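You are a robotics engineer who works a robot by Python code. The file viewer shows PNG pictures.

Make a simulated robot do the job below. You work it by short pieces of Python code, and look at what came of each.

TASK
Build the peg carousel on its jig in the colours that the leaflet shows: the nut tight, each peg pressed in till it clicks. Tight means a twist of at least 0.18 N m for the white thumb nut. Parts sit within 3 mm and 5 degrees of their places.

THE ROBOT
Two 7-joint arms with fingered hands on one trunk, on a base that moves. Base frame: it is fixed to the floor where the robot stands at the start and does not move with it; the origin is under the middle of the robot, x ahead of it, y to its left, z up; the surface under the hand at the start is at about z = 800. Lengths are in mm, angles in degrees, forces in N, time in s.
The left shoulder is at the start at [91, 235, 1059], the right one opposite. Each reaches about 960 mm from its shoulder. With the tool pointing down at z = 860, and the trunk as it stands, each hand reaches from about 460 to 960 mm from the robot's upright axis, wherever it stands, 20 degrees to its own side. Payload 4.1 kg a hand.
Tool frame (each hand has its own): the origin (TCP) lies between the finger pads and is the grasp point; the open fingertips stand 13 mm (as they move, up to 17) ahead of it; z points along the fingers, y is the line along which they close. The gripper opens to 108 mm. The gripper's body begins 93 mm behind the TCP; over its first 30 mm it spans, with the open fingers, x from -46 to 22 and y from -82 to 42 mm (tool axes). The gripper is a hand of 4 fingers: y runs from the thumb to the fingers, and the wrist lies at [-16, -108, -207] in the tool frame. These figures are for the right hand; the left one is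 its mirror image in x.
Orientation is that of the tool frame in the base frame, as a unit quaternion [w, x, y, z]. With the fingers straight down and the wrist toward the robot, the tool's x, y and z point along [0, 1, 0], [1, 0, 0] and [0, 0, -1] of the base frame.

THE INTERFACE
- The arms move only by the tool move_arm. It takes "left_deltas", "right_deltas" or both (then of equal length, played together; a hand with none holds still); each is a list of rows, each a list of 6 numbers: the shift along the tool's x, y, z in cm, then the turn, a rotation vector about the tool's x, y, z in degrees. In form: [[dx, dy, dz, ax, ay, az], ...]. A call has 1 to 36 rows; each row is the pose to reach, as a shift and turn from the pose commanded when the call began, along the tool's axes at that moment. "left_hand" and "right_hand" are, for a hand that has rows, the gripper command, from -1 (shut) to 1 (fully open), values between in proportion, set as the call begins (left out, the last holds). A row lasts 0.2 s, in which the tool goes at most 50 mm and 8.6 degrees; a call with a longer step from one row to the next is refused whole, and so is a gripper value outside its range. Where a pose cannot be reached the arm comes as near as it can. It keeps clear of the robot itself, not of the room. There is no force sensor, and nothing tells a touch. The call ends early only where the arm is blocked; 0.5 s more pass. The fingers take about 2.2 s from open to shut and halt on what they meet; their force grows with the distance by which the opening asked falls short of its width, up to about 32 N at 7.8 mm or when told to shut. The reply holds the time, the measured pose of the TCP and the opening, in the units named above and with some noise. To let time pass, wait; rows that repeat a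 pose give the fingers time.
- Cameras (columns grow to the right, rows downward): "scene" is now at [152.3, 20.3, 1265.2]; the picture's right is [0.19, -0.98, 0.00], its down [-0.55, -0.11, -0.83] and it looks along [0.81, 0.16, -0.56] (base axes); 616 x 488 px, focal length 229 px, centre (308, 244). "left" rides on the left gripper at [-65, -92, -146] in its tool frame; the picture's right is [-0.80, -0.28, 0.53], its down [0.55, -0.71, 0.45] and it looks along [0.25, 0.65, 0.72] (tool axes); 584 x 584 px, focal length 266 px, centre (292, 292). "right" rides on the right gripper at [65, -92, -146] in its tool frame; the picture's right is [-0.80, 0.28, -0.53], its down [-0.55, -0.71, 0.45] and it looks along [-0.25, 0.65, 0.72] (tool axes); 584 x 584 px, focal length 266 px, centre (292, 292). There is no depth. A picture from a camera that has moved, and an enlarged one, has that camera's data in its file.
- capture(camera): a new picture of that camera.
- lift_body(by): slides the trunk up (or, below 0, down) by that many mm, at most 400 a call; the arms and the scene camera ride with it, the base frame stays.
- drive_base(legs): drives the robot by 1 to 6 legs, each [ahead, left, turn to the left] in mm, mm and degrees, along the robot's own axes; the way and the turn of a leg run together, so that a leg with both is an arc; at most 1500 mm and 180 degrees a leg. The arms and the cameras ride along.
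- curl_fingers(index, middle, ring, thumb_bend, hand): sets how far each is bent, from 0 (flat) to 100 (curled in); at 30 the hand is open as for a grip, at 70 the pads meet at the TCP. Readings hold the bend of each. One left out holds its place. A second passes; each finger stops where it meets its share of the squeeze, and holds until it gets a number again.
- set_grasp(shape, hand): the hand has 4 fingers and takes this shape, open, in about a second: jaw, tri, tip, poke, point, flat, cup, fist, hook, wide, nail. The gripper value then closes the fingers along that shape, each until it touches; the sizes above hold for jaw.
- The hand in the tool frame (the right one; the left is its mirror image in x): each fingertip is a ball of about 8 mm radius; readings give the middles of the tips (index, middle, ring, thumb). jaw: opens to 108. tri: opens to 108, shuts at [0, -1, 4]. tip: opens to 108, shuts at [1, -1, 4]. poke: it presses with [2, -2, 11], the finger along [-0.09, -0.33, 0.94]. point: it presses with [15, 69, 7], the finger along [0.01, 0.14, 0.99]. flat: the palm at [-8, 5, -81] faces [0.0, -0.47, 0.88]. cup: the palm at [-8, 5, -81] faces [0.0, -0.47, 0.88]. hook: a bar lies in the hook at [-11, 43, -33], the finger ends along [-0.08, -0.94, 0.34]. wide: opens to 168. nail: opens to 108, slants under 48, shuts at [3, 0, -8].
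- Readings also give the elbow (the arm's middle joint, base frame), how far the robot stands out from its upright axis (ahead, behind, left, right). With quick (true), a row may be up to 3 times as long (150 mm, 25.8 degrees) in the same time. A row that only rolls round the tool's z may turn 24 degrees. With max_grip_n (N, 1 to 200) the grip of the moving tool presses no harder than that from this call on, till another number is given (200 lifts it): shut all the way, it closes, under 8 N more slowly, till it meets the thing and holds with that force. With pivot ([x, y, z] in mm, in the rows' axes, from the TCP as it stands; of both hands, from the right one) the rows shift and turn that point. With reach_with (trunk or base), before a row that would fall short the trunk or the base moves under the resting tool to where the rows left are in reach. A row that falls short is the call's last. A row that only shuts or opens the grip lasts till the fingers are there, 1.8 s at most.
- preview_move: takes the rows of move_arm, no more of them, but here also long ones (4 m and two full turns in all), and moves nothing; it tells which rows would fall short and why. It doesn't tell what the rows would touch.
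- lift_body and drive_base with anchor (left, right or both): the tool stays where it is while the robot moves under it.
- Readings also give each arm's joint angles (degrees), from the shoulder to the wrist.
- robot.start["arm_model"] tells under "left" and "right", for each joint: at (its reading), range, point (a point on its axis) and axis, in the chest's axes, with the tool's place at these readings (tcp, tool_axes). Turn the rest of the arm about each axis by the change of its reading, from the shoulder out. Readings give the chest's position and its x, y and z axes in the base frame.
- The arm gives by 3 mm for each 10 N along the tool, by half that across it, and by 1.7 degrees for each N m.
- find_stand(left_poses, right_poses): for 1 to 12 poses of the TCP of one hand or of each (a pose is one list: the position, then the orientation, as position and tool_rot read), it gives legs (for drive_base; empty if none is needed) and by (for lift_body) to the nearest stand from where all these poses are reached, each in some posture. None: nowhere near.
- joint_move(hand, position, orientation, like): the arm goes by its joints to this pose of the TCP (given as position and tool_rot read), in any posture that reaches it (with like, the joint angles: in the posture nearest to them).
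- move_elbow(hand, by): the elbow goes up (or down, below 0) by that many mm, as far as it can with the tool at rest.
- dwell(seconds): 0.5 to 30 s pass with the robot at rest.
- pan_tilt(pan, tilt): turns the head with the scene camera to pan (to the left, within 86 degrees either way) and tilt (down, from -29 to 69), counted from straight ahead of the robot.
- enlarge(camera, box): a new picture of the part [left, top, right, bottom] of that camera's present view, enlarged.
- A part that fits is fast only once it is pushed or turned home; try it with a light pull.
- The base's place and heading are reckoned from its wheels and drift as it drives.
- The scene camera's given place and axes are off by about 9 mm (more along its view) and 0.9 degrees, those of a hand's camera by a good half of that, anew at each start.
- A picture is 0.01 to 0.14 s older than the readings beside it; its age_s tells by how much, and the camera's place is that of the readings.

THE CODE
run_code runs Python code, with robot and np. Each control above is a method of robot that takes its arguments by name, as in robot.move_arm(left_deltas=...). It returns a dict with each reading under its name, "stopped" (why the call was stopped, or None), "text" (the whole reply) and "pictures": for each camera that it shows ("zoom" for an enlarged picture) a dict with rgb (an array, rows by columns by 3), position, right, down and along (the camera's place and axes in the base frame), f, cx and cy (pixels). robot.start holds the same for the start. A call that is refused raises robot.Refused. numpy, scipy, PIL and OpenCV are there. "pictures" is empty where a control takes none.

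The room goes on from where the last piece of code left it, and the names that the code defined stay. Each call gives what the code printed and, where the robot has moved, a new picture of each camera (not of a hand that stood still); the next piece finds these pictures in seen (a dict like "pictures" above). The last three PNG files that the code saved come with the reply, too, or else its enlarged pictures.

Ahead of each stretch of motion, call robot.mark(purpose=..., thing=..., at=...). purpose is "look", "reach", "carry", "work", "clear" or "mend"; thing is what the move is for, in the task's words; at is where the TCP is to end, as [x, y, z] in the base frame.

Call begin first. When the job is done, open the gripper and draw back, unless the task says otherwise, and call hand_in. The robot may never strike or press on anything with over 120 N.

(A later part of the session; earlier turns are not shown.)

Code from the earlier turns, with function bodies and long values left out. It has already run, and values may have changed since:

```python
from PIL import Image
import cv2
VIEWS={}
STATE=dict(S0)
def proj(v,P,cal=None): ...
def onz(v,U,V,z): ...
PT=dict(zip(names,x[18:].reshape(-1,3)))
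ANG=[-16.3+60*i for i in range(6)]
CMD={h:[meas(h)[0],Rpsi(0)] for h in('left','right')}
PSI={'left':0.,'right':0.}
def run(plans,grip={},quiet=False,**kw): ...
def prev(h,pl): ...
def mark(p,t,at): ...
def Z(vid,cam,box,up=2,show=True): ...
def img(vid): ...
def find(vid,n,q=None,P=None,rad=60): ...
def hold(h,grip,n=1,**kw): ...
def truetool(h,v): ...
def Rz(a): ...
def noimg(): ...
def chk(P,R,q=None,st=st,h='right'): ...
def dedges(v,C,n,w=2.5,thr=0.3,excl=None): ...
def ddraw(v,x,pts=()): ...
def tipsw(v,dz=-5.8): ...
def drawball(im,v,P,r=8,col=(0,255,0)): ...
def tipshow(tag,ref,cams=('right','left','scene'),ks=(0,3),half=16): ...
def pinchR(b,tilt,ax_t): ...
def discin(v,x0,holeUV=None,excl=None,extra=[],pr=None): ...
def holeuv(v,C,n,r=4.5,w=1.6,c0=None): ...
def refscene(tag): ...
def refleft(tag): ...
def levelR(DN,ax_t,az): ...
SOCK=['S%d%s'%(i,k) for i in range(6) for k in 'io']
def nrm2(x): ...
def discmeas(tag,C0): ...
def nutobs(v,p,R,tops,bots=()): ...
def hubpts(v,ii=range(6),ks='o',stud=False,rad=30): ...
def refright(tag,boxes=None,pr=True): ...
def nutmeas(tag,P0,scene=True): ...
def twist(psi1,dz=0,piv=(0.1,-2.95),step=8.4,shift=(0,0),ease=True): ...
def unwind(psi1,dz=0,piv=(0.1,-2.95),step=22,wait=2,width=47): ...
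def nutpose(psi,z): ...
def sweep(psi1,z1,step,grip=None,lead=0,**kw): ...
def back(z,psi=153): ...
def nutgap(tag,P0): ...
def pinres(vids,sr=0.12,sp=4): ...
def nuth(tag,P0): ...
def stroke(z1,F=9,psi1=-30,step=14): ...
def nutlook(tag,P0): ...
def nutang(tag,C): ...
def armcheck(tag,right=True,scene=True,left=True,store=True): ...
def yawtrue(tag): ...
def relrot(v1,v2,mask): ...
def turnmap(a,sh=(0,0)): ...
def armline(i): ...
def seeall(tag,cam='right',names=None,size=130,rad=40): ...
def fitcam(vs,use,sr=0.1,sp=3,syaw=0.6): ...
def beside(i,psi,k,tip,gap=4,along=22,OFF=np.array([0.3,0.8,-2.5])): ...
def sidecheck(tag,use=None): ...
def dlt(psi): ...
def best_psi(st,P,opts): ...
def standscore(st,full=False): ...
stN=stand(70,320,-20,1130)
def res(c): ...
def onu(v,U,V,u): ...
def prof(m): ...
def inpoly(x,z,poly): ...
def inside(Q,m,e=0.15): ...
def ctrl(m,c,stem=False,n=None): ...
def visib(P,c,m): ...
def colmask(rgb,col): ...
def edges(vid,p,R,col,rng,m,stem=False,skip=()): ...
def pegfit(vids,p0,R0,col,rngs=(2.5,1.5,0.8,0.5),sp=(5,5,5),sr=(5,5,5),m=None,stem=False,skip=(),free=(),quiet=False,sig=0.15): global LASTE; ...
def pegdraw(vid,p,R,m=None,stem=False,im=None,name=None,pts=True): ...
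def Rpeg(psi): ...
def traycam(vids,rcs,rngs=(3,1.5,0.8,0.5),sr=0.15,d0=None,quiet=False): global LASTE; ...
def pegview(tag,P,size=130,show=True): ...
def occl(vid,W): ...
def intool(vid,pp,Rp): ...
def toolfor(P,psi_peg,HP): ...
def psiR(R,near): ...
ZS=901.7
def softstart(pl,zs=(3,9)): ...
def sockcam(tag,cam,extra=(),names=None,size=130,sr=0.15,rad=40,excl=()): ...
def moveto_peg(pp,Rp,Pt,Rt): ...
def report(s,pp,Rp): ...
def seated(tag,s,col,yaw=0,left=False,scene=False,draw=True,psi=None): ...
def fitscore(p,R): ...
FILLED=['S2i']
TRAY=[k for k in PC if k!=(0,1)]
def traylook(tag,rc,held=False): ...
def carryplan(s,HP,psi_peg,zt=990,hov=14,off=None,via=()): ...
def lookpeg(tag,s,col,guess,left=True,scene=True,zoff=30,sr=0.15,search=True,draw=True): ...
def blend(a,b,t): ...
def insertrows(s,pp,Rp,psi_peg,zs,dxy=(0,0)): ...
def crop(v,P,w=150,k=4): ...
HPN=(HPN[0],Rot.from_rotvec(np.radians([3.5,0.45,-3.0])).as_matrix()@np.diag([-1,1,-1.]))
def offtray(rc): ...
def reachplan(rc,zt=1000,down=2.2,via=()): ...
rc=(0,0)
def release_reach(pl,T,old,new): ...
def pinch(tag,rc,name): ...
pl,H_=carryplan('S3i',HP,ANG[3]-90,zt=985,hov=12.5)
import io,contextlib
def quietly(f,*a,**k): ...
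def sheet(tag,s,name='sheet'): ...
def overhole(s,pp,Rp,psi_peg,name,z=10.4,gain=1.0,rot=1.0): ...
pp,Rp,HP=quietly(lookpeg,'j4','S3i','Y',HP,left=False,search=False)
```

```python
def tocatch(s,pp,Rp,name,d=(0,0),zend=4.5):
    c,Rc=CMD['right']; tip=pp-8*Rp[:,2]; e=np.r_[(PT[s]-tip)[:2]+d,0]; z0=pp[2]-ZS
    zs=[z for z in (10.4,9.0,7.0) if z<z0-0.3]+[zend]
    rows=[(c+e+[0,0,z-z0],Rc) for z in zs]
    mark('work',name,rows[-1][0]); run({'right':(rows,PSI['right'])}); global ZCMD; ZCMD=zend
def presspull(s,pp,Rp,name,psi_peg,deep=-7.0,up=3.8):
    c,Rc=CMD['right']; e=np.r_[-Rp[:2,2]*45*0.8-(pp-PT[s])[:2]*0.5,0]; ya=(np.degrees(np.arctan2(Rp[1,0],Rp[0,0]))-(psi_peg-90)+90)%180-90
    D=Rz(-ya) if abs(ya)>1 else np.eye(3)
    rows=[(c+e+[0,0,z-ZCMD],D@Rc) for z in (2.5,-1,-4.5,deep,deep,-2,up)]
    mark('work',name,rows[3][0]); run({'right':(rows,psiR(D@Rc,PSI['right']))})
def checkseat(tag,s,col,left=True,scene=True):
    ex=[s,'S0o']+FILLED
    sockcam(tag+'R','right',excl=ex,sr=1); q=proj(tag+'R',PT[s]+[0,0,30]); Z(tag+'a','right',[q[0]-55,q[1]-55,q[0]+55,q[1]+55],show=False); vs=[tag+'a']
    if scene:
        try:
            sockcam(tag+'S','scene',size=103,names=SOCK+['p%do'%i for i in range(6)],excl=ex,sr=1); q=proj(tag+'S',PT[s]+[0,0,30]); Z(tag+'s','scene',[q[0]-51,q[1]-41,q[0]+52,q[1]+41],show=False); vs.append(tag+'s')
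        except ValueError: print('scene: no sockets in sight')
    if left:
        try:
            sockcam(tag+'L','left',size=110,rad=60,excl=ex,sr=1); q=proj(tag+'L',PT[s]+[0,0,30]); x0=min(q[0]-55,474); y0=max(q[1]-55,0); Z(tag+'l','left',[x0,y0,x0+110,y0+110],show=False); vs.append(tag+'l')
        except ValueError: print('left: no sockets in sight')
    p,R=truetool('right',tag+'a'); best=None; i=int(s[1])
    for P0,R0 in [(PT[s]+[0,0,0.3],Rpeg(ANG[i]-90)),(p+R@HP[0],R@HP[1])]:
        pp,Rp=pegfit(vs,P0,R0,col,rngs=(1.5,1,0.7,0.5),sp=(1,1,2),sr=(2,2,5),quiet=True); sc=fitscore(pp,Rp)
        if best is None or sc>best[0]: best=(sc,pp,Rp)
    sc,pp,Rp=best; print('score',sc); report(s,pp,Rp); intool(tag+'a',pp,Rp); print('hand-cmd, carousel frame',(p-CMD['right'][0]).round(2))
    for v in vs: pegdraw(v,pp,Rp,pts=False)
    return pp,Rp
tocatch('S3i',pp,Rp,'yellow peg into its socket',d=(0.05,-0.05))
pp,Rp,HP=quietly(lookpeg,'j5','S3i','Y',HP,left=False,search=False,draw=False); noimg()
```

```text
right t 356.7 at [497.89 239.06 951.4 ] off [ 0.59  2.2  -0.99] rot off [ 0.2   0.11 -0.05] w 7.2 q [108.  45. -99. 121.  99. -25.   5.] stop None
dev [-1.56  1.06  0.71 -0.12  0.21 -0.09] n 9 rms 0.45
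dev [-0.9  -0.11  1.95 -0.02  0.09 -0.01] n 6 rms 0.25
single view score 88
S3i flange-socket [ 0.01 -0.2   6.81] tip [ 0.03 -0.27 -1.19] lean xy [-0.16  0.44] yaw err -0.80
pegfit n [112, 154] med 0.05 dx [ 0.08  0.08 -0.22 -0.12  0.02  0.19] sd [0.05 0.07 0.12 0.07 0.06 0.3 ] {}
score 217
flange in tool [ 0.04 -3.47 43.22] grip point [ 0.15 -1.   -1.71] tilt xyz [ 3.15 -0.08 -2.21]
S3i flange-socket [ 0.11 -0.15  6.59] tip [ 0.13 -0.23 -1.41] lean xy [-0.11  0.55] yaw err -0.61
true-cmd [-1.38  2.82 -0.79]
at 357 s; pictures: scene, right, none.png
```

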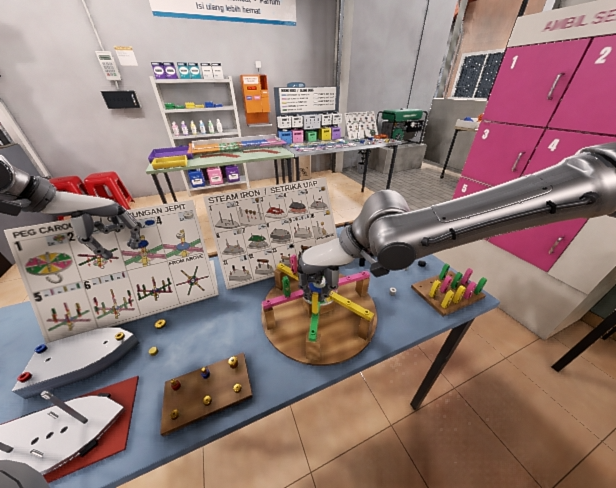

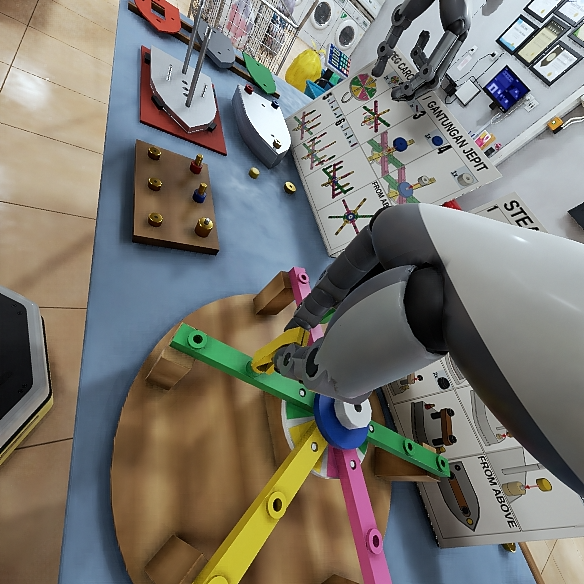

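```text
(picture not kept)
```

```python
presspull('S3i',pp,Rp,'yellow peg pressed home and tried with a light pull',ANG[3]-90)
pp,Rp=quietly(checkseat,'j6','S3i','Y',left=False); sheet('j6','S3i')
```

```text
right t 358.5 at [498.29 237.26 949.8 ] off [ 0.98  0.67 -1.89] rot off [ 0.11  0.24 -0.28] w 7.1 q [108.  44. -98. 121.  99. -25.   5.] stop None
dev [-5.01  2.58 -5.89 -0.12 -0.96 -0.04] n 9 rms 0.32
dev [-9.02  1.12 -8.17 -0.07 -0.93 -0.12] n 8 rms 0.31
score 205
S3i flange-socket [ 0.1  -0.2   0.08] tip [ 0.16 -0.26 -7.92] lean xy [-0.39  0.41] yaw err -0.30
flange in tool [ 0.65 -3.5  43.53] grip point [ 0.14 -0.99 -1.4 ] tilt xyz [ 3.18  0.73 -2.69]
hand-cmd, carousel frame [-1.61  2.9  -6.28]
at 359 s; pictures: scene, j6a.png, j6s.png, sheet.png
```

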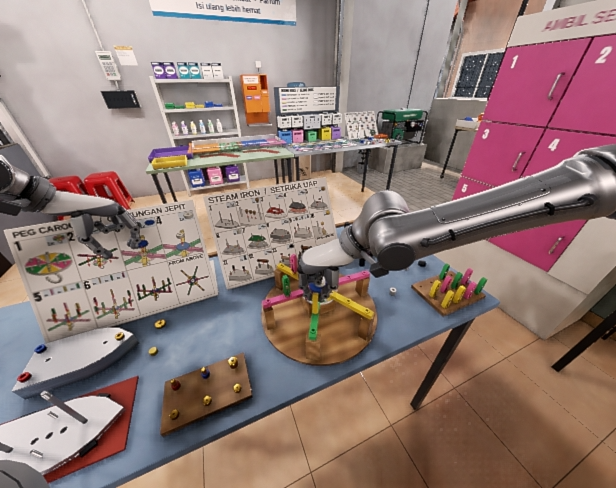

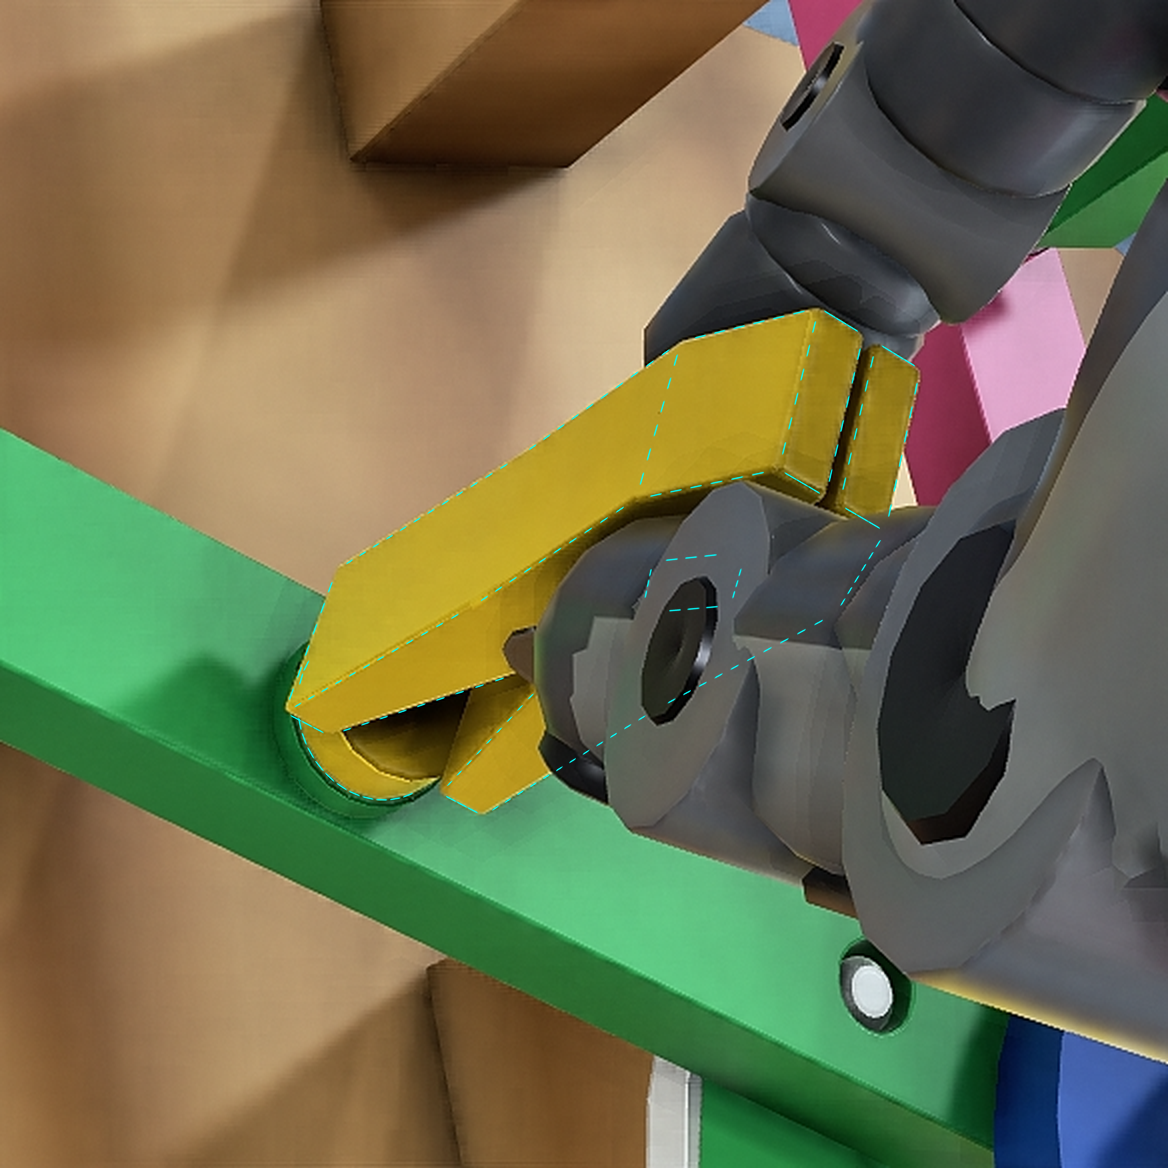

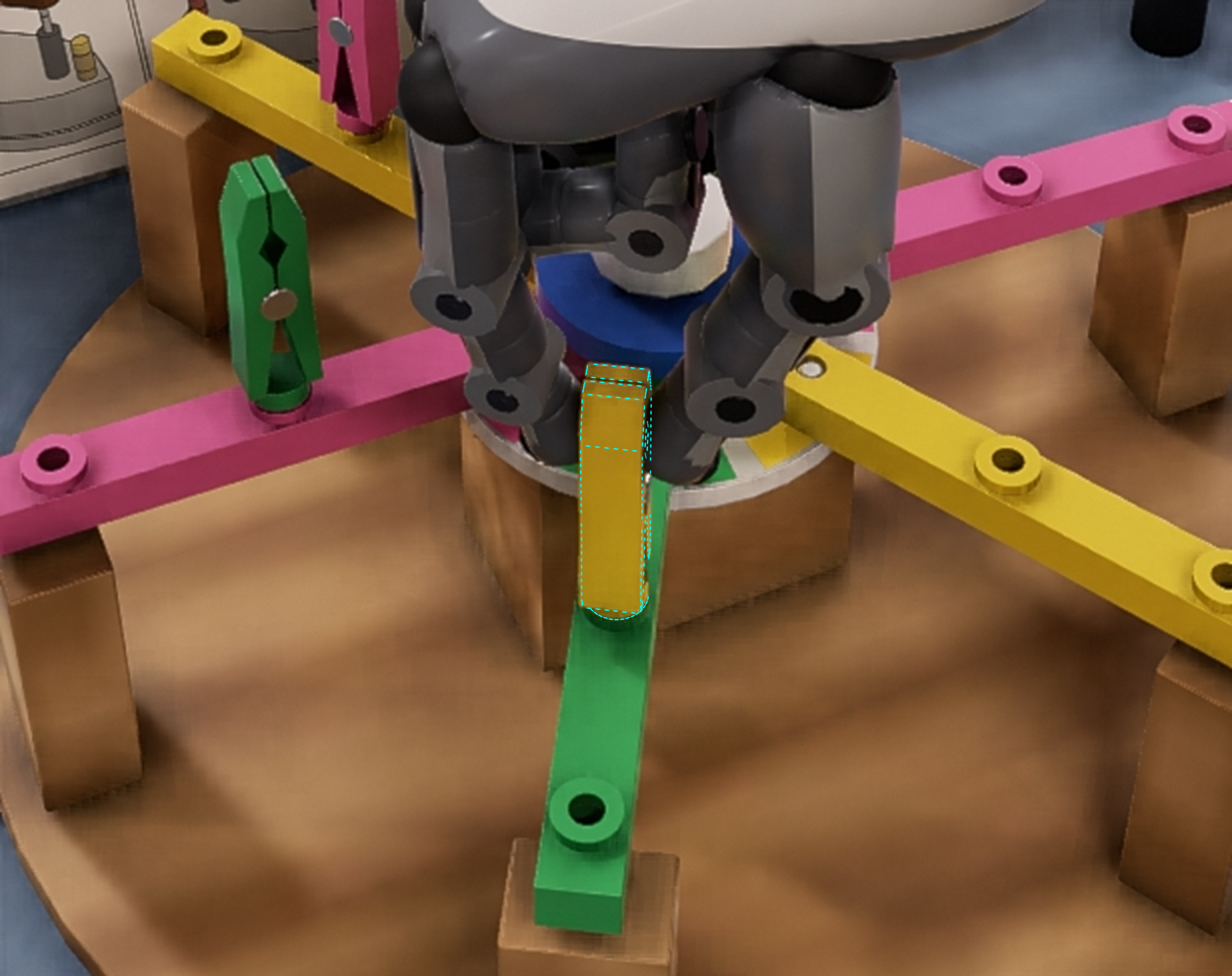

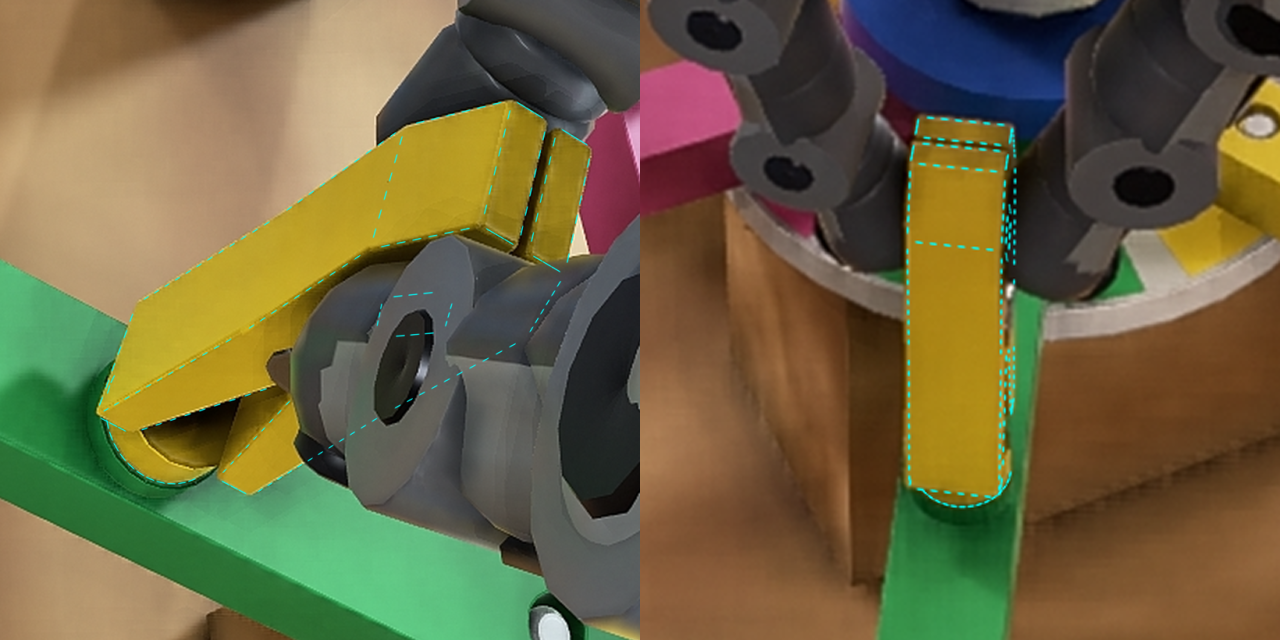

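```python
FILLED.append('S3i'); rc=(1,0)
def offtray(rc): return np.array([-1.2,1.2-0.6*rc[1],-2.0])
pl,T=reachplan(rc,down=3.6); prev('right',pl)
release_reach(pl,T,'yellow peg','yellow peg for the inner socket of the other green arm')
pp,Rp,hp=traylook('k1',rc)
if abs(hp[0][0])<2 and abs(hp[0][1]+1.8)<2 and abs(hp[0][2]-44.3)<2:
    HP=pinch('k2',rc,'yellow peg'); print(HP[0])
    pl,H_=carryplan('S0i',HP,ANG[3]-90,zt=985,hov=12.5,off=(0,1.8,-2.8)); print(np.array([p for p,R in pl[0]]).round(0).T); prev('right',pl)
    chk(H_,pl[0][-1][1],q=np.array(STATE['right_joint angles']),st=stN)
```

```text
22 rows; every row is in reach
right fingertips at the last pose, as now bent (base frame): [[570.0, -126.0, 861.0], [560.0, -139.0, 928.0], [562.0, -157.0, 936.0], [550.0, -131.0, 862.0]]
right t 363.4 at [ 563.26 -131.29  863.5 ] off [-2.09  1.57 -2.9 ] rot off [-0.2   0.3  -0.02] w 20.9 q [  95.   67. -114.  108.   68.  -23.   43.] stop None
[[0.5, 17.6, 4.0], [-8.5, -4.2, -50.5], [-26.9, -7.9, -60.3], [-1.5, -18.8, 3.3]]
traycam dev [-0.28 -0.37 -0.88 -0.07 -0.14 -0.08] n [144, 161, 169, 59, 161] med 0.09
true-cmd [-2.09  0.87 -3.49]
score 131 peg moved [ 0.44 -0.16 -0.5 ]
flange in tool [ 0.31 -0.3  43.21] grip point [ 0.15 -0.37 -1.79] tilt xyz [-0.09  0.21 -0.34]
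right t 364.5 at [ 563.36 -131.49  863.7 ] off [-1.99  1.37 -2.7 ] rot off [-0.18  0.14 -0.02] w 8.4 q [  95.   67. -114.  108.   68.  -23.   43.] stop None
[[0.8, 11.3, 4.3], [-9.2, -4.5, -52.4], [-26.6, -7.3, -62.0], [0.9, -11.0, 3.2]] [67.0, 94.0, 97.0, 67.0]
traycam dev [ 0.24 -0.51 -0.65 -0.05  0.01 -0.19] n [165, 29, 169, 108, 158] med 0.11
true-cmd [-1.91  0.4  -3.33]
score 95 peg moved [ 0.06 -0.46 -0.2 ]
flange in tool [ 0.58 -0.82 43.08] grip point [ 0.63 -0.37 -1.92] tilt xyz [ 0.58 -0.07 -0.07]
[ 0.94 -4.27 42.97]
[[ 565.  565.  565.  565.  566.  572.  584.  595.  605.  615.  625.  637.  650.  661.  667.  669.  669.]
 [-133. -133. -133. -133. -132. -113.  -76.  -43.  -12.   19.   51.   88.  127.  159.  180.  184.  184.]
 [ 869.  875.  886.  910.  945.  979.  986.  986.  987.  987.  988.  988.  989.  988.  979.  965.  960.]]
17 rows; every row is in reach
right fingertips at the last pose, as now bent (base frame): [[667.0, 198.0, 955.0], [670.0, 177.0, 1012.0], [686.0, 168.0, 1020.0], [660.0, 177.0, 954.0]]
err 0.0 marg 50 [ 83.  27. -63.  76. 103. -62. -29.] elbow [ 469. -278.    3.]
at 365 s; pictures: scene, right, k1a.png, k2a.png
```

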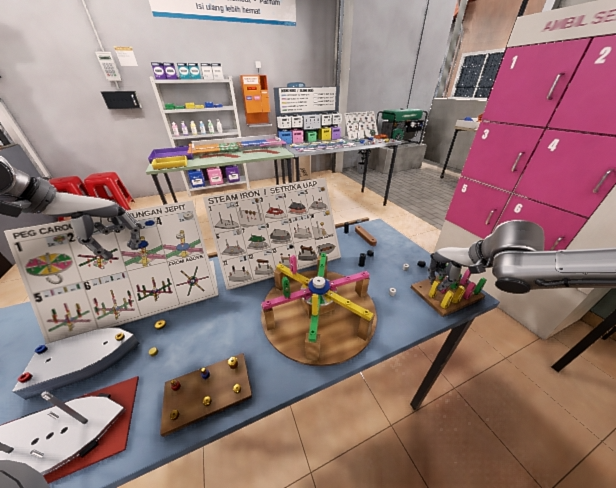

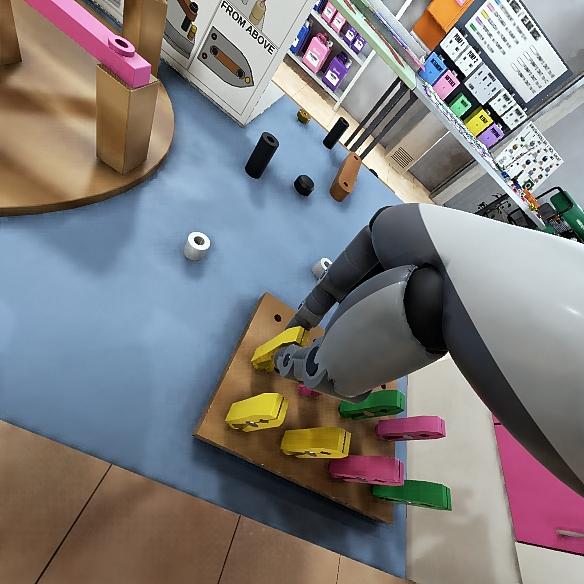

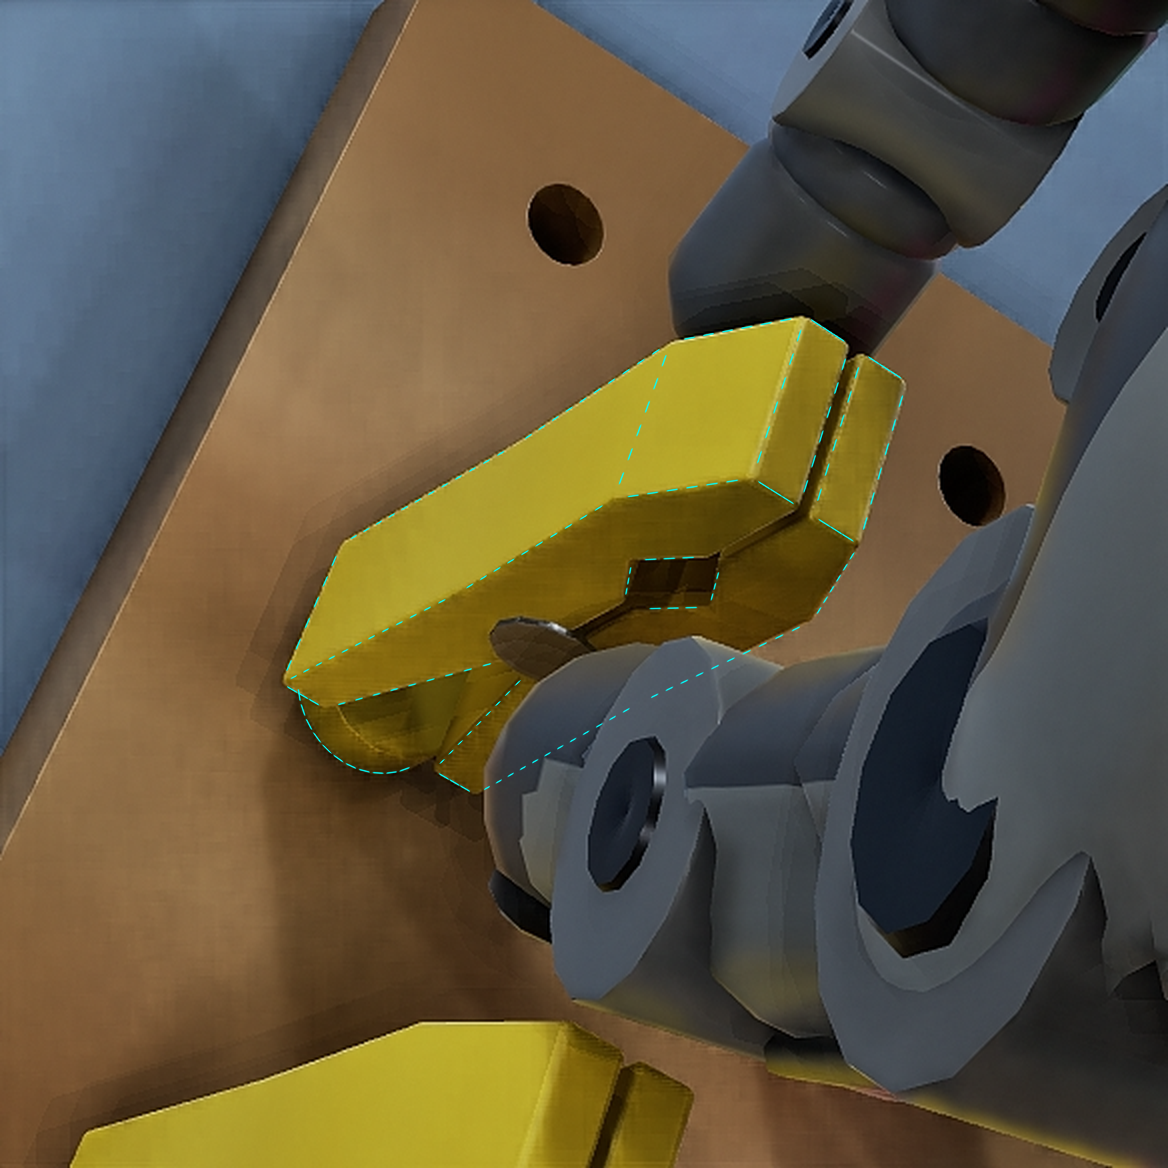

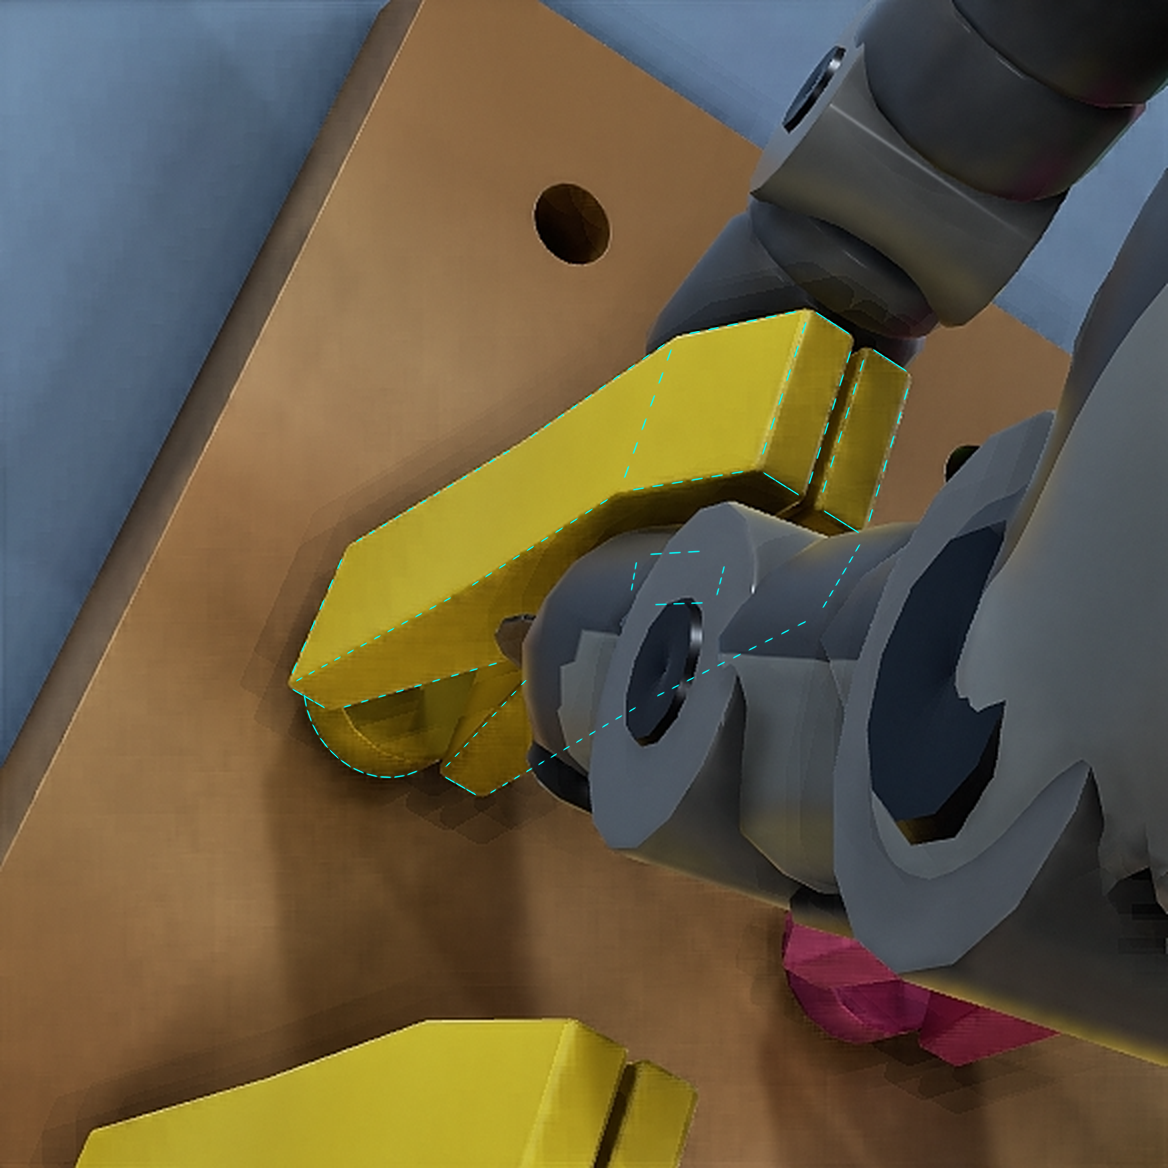

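```python
mark('carry','yellow peg to the inner socket of a green arm',H_)
run({'right':pl})
print(STATE['right_fingertips'])
pp,Rp,HP=quietly(lookpeg,'k3','S0i','Y',HP); sheet('k3','S0i')
```

```text
right t 368.4 at [668.17 183.88 957.5 ] off [-0.36  0.   -2.63] rot off [ 0.04 -0.06 -0.42] w 8.3 q [ 97.  32. -83.  78. 124. -49. -34.] stop None
[[0.8, 11.3, 4.3], [-9.3, -2.7, -62.6], [-27.1, -4.2, -71.1], [0.9, -11.0, 3.2]]
dev [-1.81  1.85 -0.01 -0.01  0.12 -0.32] n 9 rms 0.67
dev [-1.72  2.21 -0.14  0.03 -0.01 -0.27] n 7 rms 0.3
dev [ 0.6   0.25 -0.89 -0.   -0.1  -0.28] n 9 rms 1.05
single view score 116
S0i flange-socket [-1.01  1.95 12.53] tip [-0.91  2.19  4.53] lean xy [-0.74 -1.7 ] yaw err -1.31
pegfit n [127, 155, 129] med 0.07 dx [ 0.   -0.08  0.38  0.21 -0.18 -1.4 ] sd [0.03 0.04 0.03 0.06 0.04 0.16] {}
score 342
flange in tool [ 0.75 -1.68 42.66] grip point [ 0.72 -0.54 -2.33] tilt xyz [ 1.44  0.05 -1.04]
S0i flange-socket [-1.04  1.87 12.91] tip [-0.9   2.12  4.91] lean xy [-0.98 -1.84] yaw err -2.72
true-cmd [-2.08  1.3  -2.86]
at 368 s; pictures: scene, right, k3s.png, k3a.png, sheet.png
```

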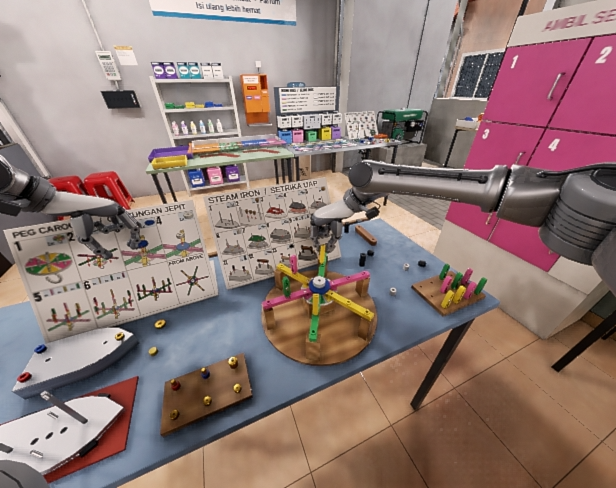

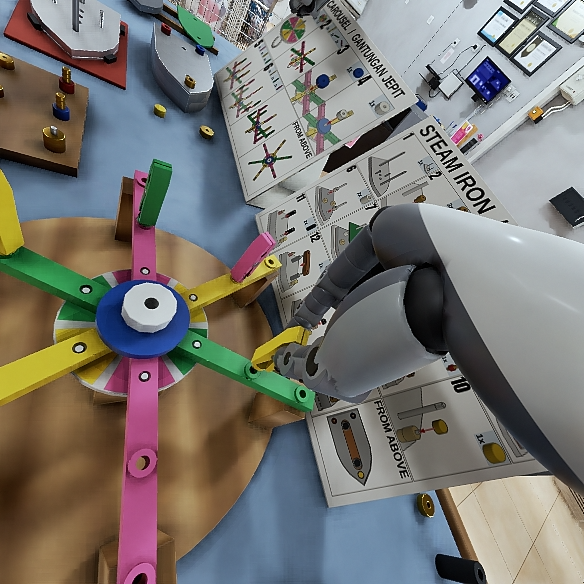

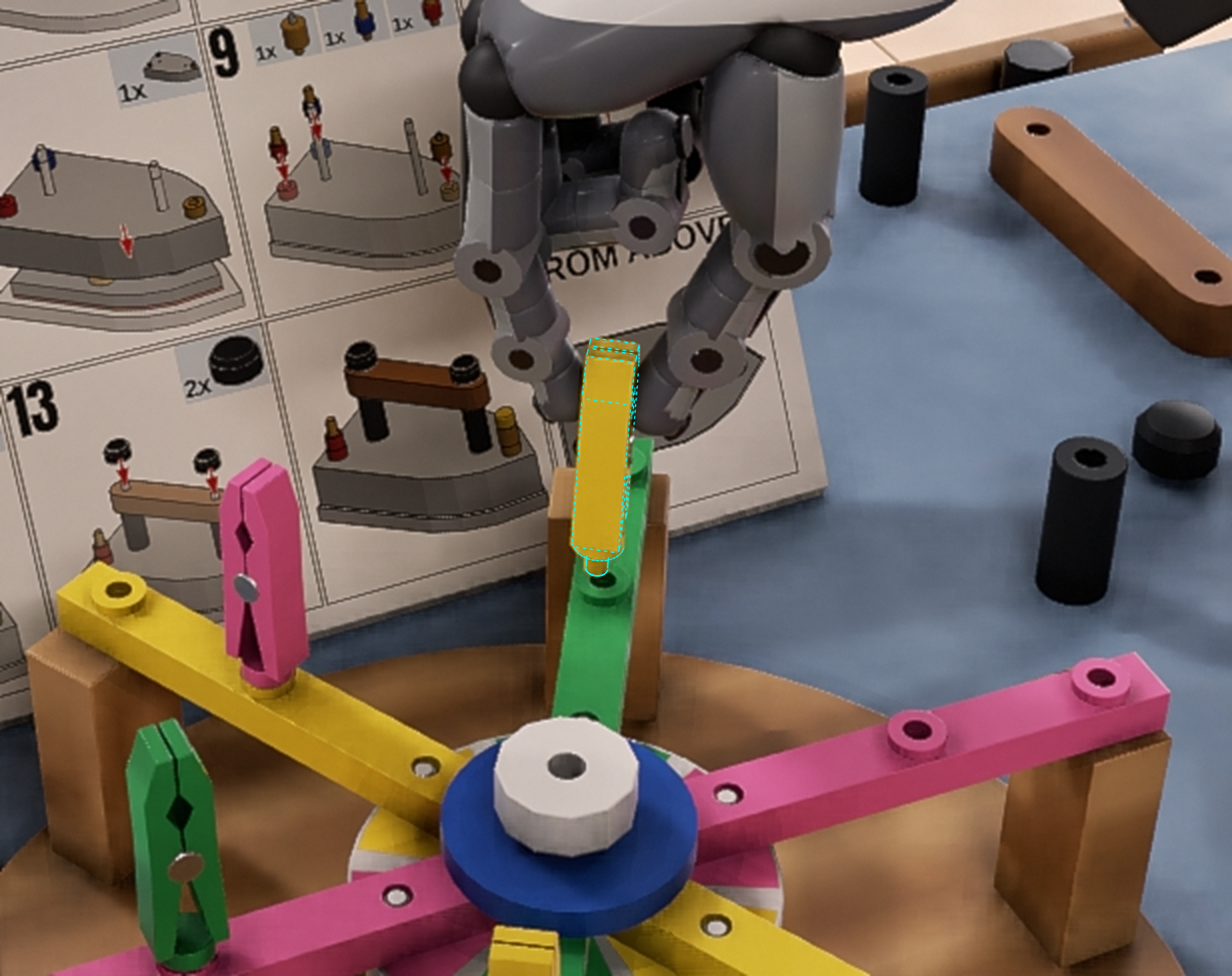

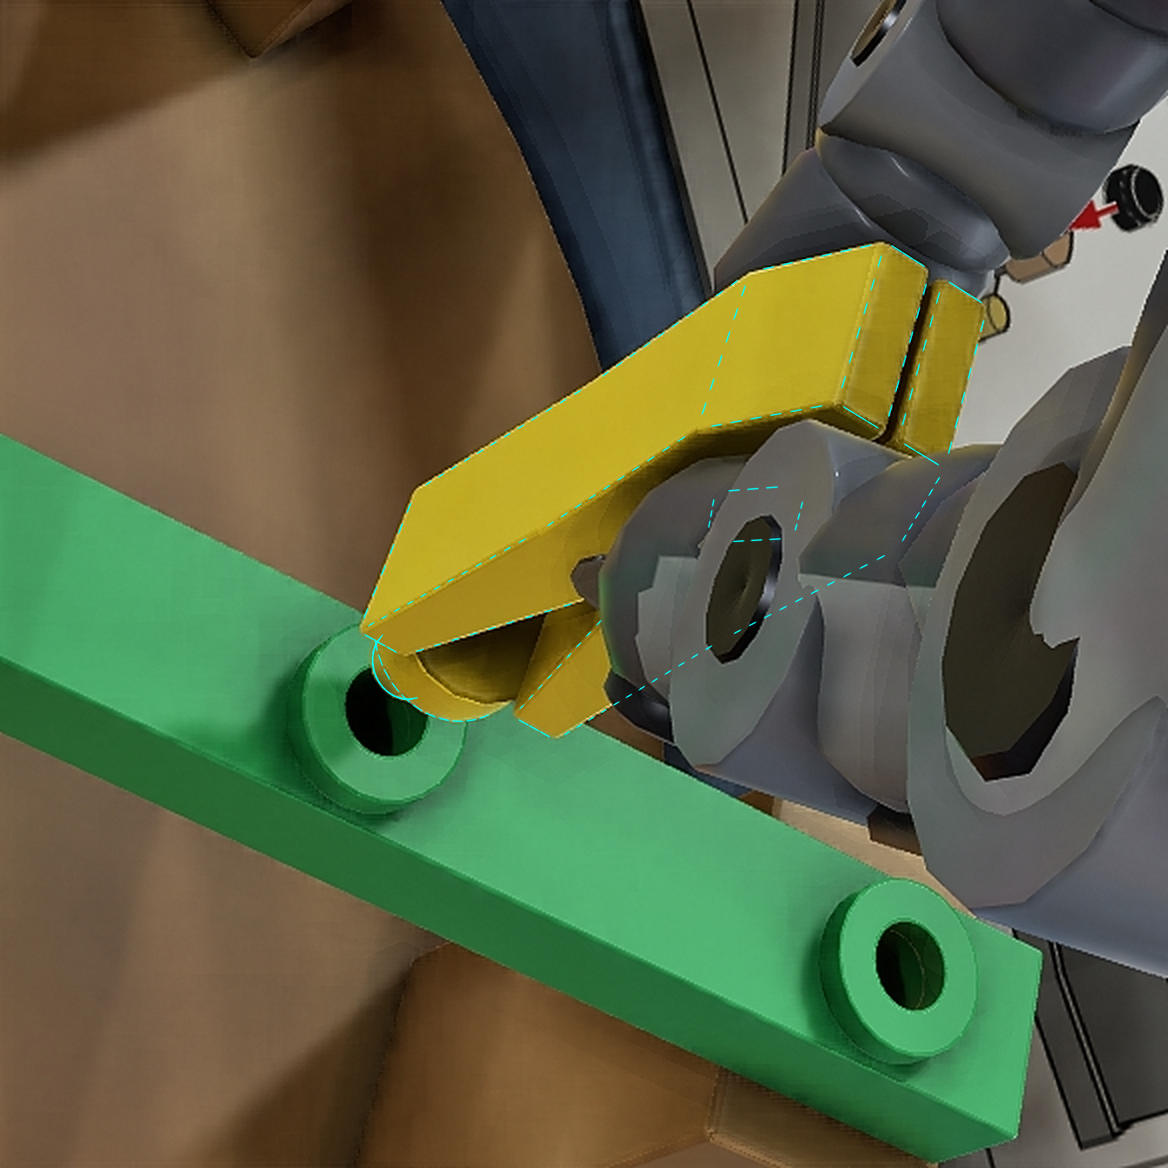

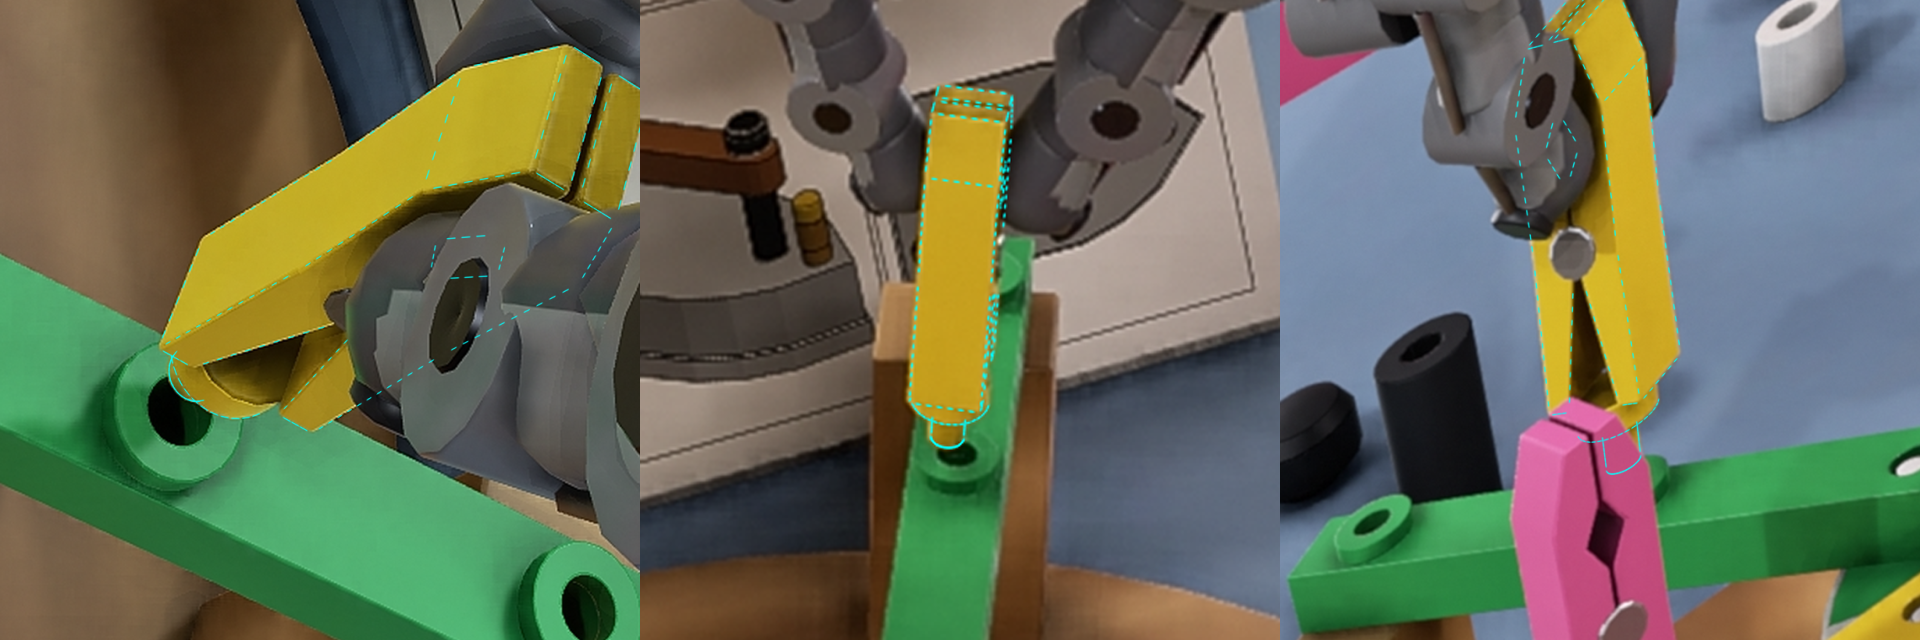

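```python
for n in('S0i','S0o'):
    for v in('k3a',):
        c_,r,e=find(v,n,rad=30); print(n,v,(onz(v,*c_,ZS)-PT[n]).round(2),round(r,2),round(e,3))
overhole('S0i',pp,Rp,ANG[3]-90,'yellow peg over its socket',gain=1.0,z=10.4)
pp,Rp,HP=quietly(lookpeg,'k4','S0i','Y',HP,search=False,draw=False); noimg()
```

```text
S0i k3a [-0.2  -0.43  0.02] 3.09 0.092
S0o k3a [-0.39 -0.43  0.02] 3.5 0.006
right t 369.3 at [670.26 182.58 955.5 ] off [-0.13 -1.05 -2.13] rot off [-0.13  0.1  -0.44] w 8.3 q [ 97.  30. -82.  74. 124. -53. -37.] stop None
dev [-1.59  2.35 -0.24 -0.05  0.08 -0.19] n 9 rms 0.85
dev [-1.71  2.1  -0.06  0.03 -0.   -0.26] n 7 rms 0.27
dev [ 0.69  0.18 -0.85  0.01 -0.09 -0.29] n 9 rms 1.09
single view score 114
S0i flange-socket [ 0.22 -0.45 10.76] tip [ 0.18 -0.48  2.76] lean xy [0.29 0.26] yaw err 0.41
pegfit n [128, 142, 122] med 0.07 dx [ 0.05  0.01  0.14  0.18 -0.16 -0.57] sd [0.03 0.04 0.02 0.06 0.04 0.15] {}
score 339
flange in tool [ 0.84 -1.8  42.47] grip point [ 0.83 -0.73 -2.52] tilt xyz [ 1.37  0.01 -0.76]
S0i flange-socket [ 0.27 -0.45 10.9 ] tip [ 0.25 -0.47  2.9 ] lean xy [0.08 0.14] yaw err -0.15
true-cmd [-1.69  0.89 -2.56]
at 369 s; pictures: scene, none.png
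```

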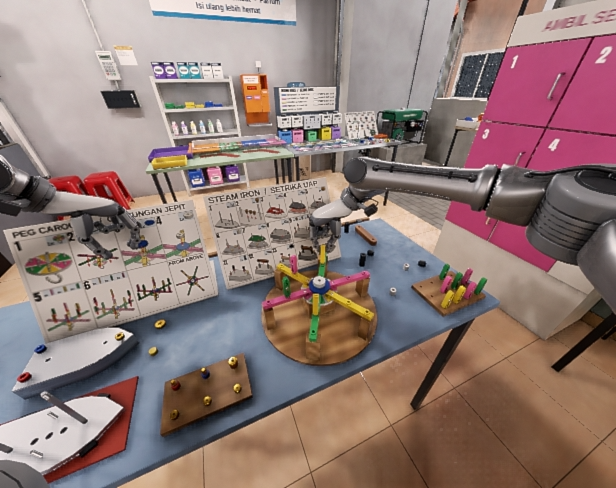

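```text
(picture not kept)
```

```python
def finish(tag,s,col,name,psi_peg,pp,Rp,d=(0,0),left=True,scene=True,deep=-7.0,up=2.8):
    global HP
    tocatch(s,pp,Rp,name+' into its socket',d=d)
    pp,Rp,HP=quietly(lookpeg,tag+'5',s,col,HP,left=left,scene=scene,search=False)
    if pp[2]-ZS>7.9 or np.linalg.norm((pp-PT[s])[:2])>1.0:
        print('NOT IN'); sheet(tag+'5',s); return pp,Rp,False
    presspull(s,pp,Rp,name+' pressed home and tried with a light pull',psi_peg,deep=deep,up=up)
    pp,Rp=quietly(checkseat,tag+'6',s,col,left=left,scene=scene); sheet(tag+'6',s); return pp,Rp,True
pp,Rp,ok=finish('k','S0i','Y','yellow peg',ANG[3]-90,pp,Rp,d=(0.1,-0.15))
```

```text
right t 370.6 at [670.47 183.68 950.9 ] off [ 0.23 -0.27 -0.35] rot off [-0.13  0.1  -0.44] w 8.3 q [ 97.  30. -82.  75. 124. -53. -37.] stop None
dev [-2.92  1.71 -0.81 -0.02 -0.1  -0.19] n 9 rms 0.85
dev [-1.24  1.43 -0.68  0.06 -0.14 -0.27] n 7 rms 0.34
dev [-0.16  0.02 -0.94  0.03 -0.28 -0.29] n 9 rms 1.11
single view score 108
S0i flange-socket [-0.81 -0.55  8.03] tip [-0.71 -0.52  0.03] lean xy [-0.74 -0.22] yaw err 0.11
pegfit n [128, 148, 119] med 0.07 dx [ 0.59  0.81 -1.61 -0.5   0.17 -0.53] sd [0.03 0.04 0.03 0.06 0.04 0.14] {}
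score 330
flange in tool [ 0.55 -1.74 42.09] grip point [ 0.81 -0.68 -2.89] tilt xyz [ 1.35 -0.33 -0.51]
S0i flange-socket [0.02 0.05 6.43] tip [ 0.08  0.02 -1.57] lean xy [-0.42  0.2 ] yaw err -0.42
true-cmd [-2.2   1.09 -1.03]
right t 372.5 at [670.57 184.58 946.4 ] off [ 0.08  0.78 -3.15] rot off [-0.12  0.21 -0.32] w 8.3 q [ 96.  30. -81.  74. 123. -53. -37.] stop None
dev [-1.96  1.26 -1.78 -0.02  0.14 -0.62] n 9 rms 0.92
dev [ 0.47  2.8   0.89  0.18  0.12 -0.62] n 9 rms 0.38
dev [ 4.08 -0.01  0.09  0.12  0.03 -0.64] n 9 rms 0.76
score 293
S0i flange-socket [ 0.08 -0.02  0.23] tip [-0.03 -0.02 -7.76] lean xy [0.74 0.01] yaw err -0.39
flange in tool [ 1.23 -1.8  42.42] grip point [ 0.85 -0.66 -2.56] tilt xyz [  0.77  -2.25 179.14]
hand-cmd, carousel frame [-1.47  0.99 -5.19]
at 373 s; pictures: scene, right, k6s.png, k6l.png, sheet.png
```

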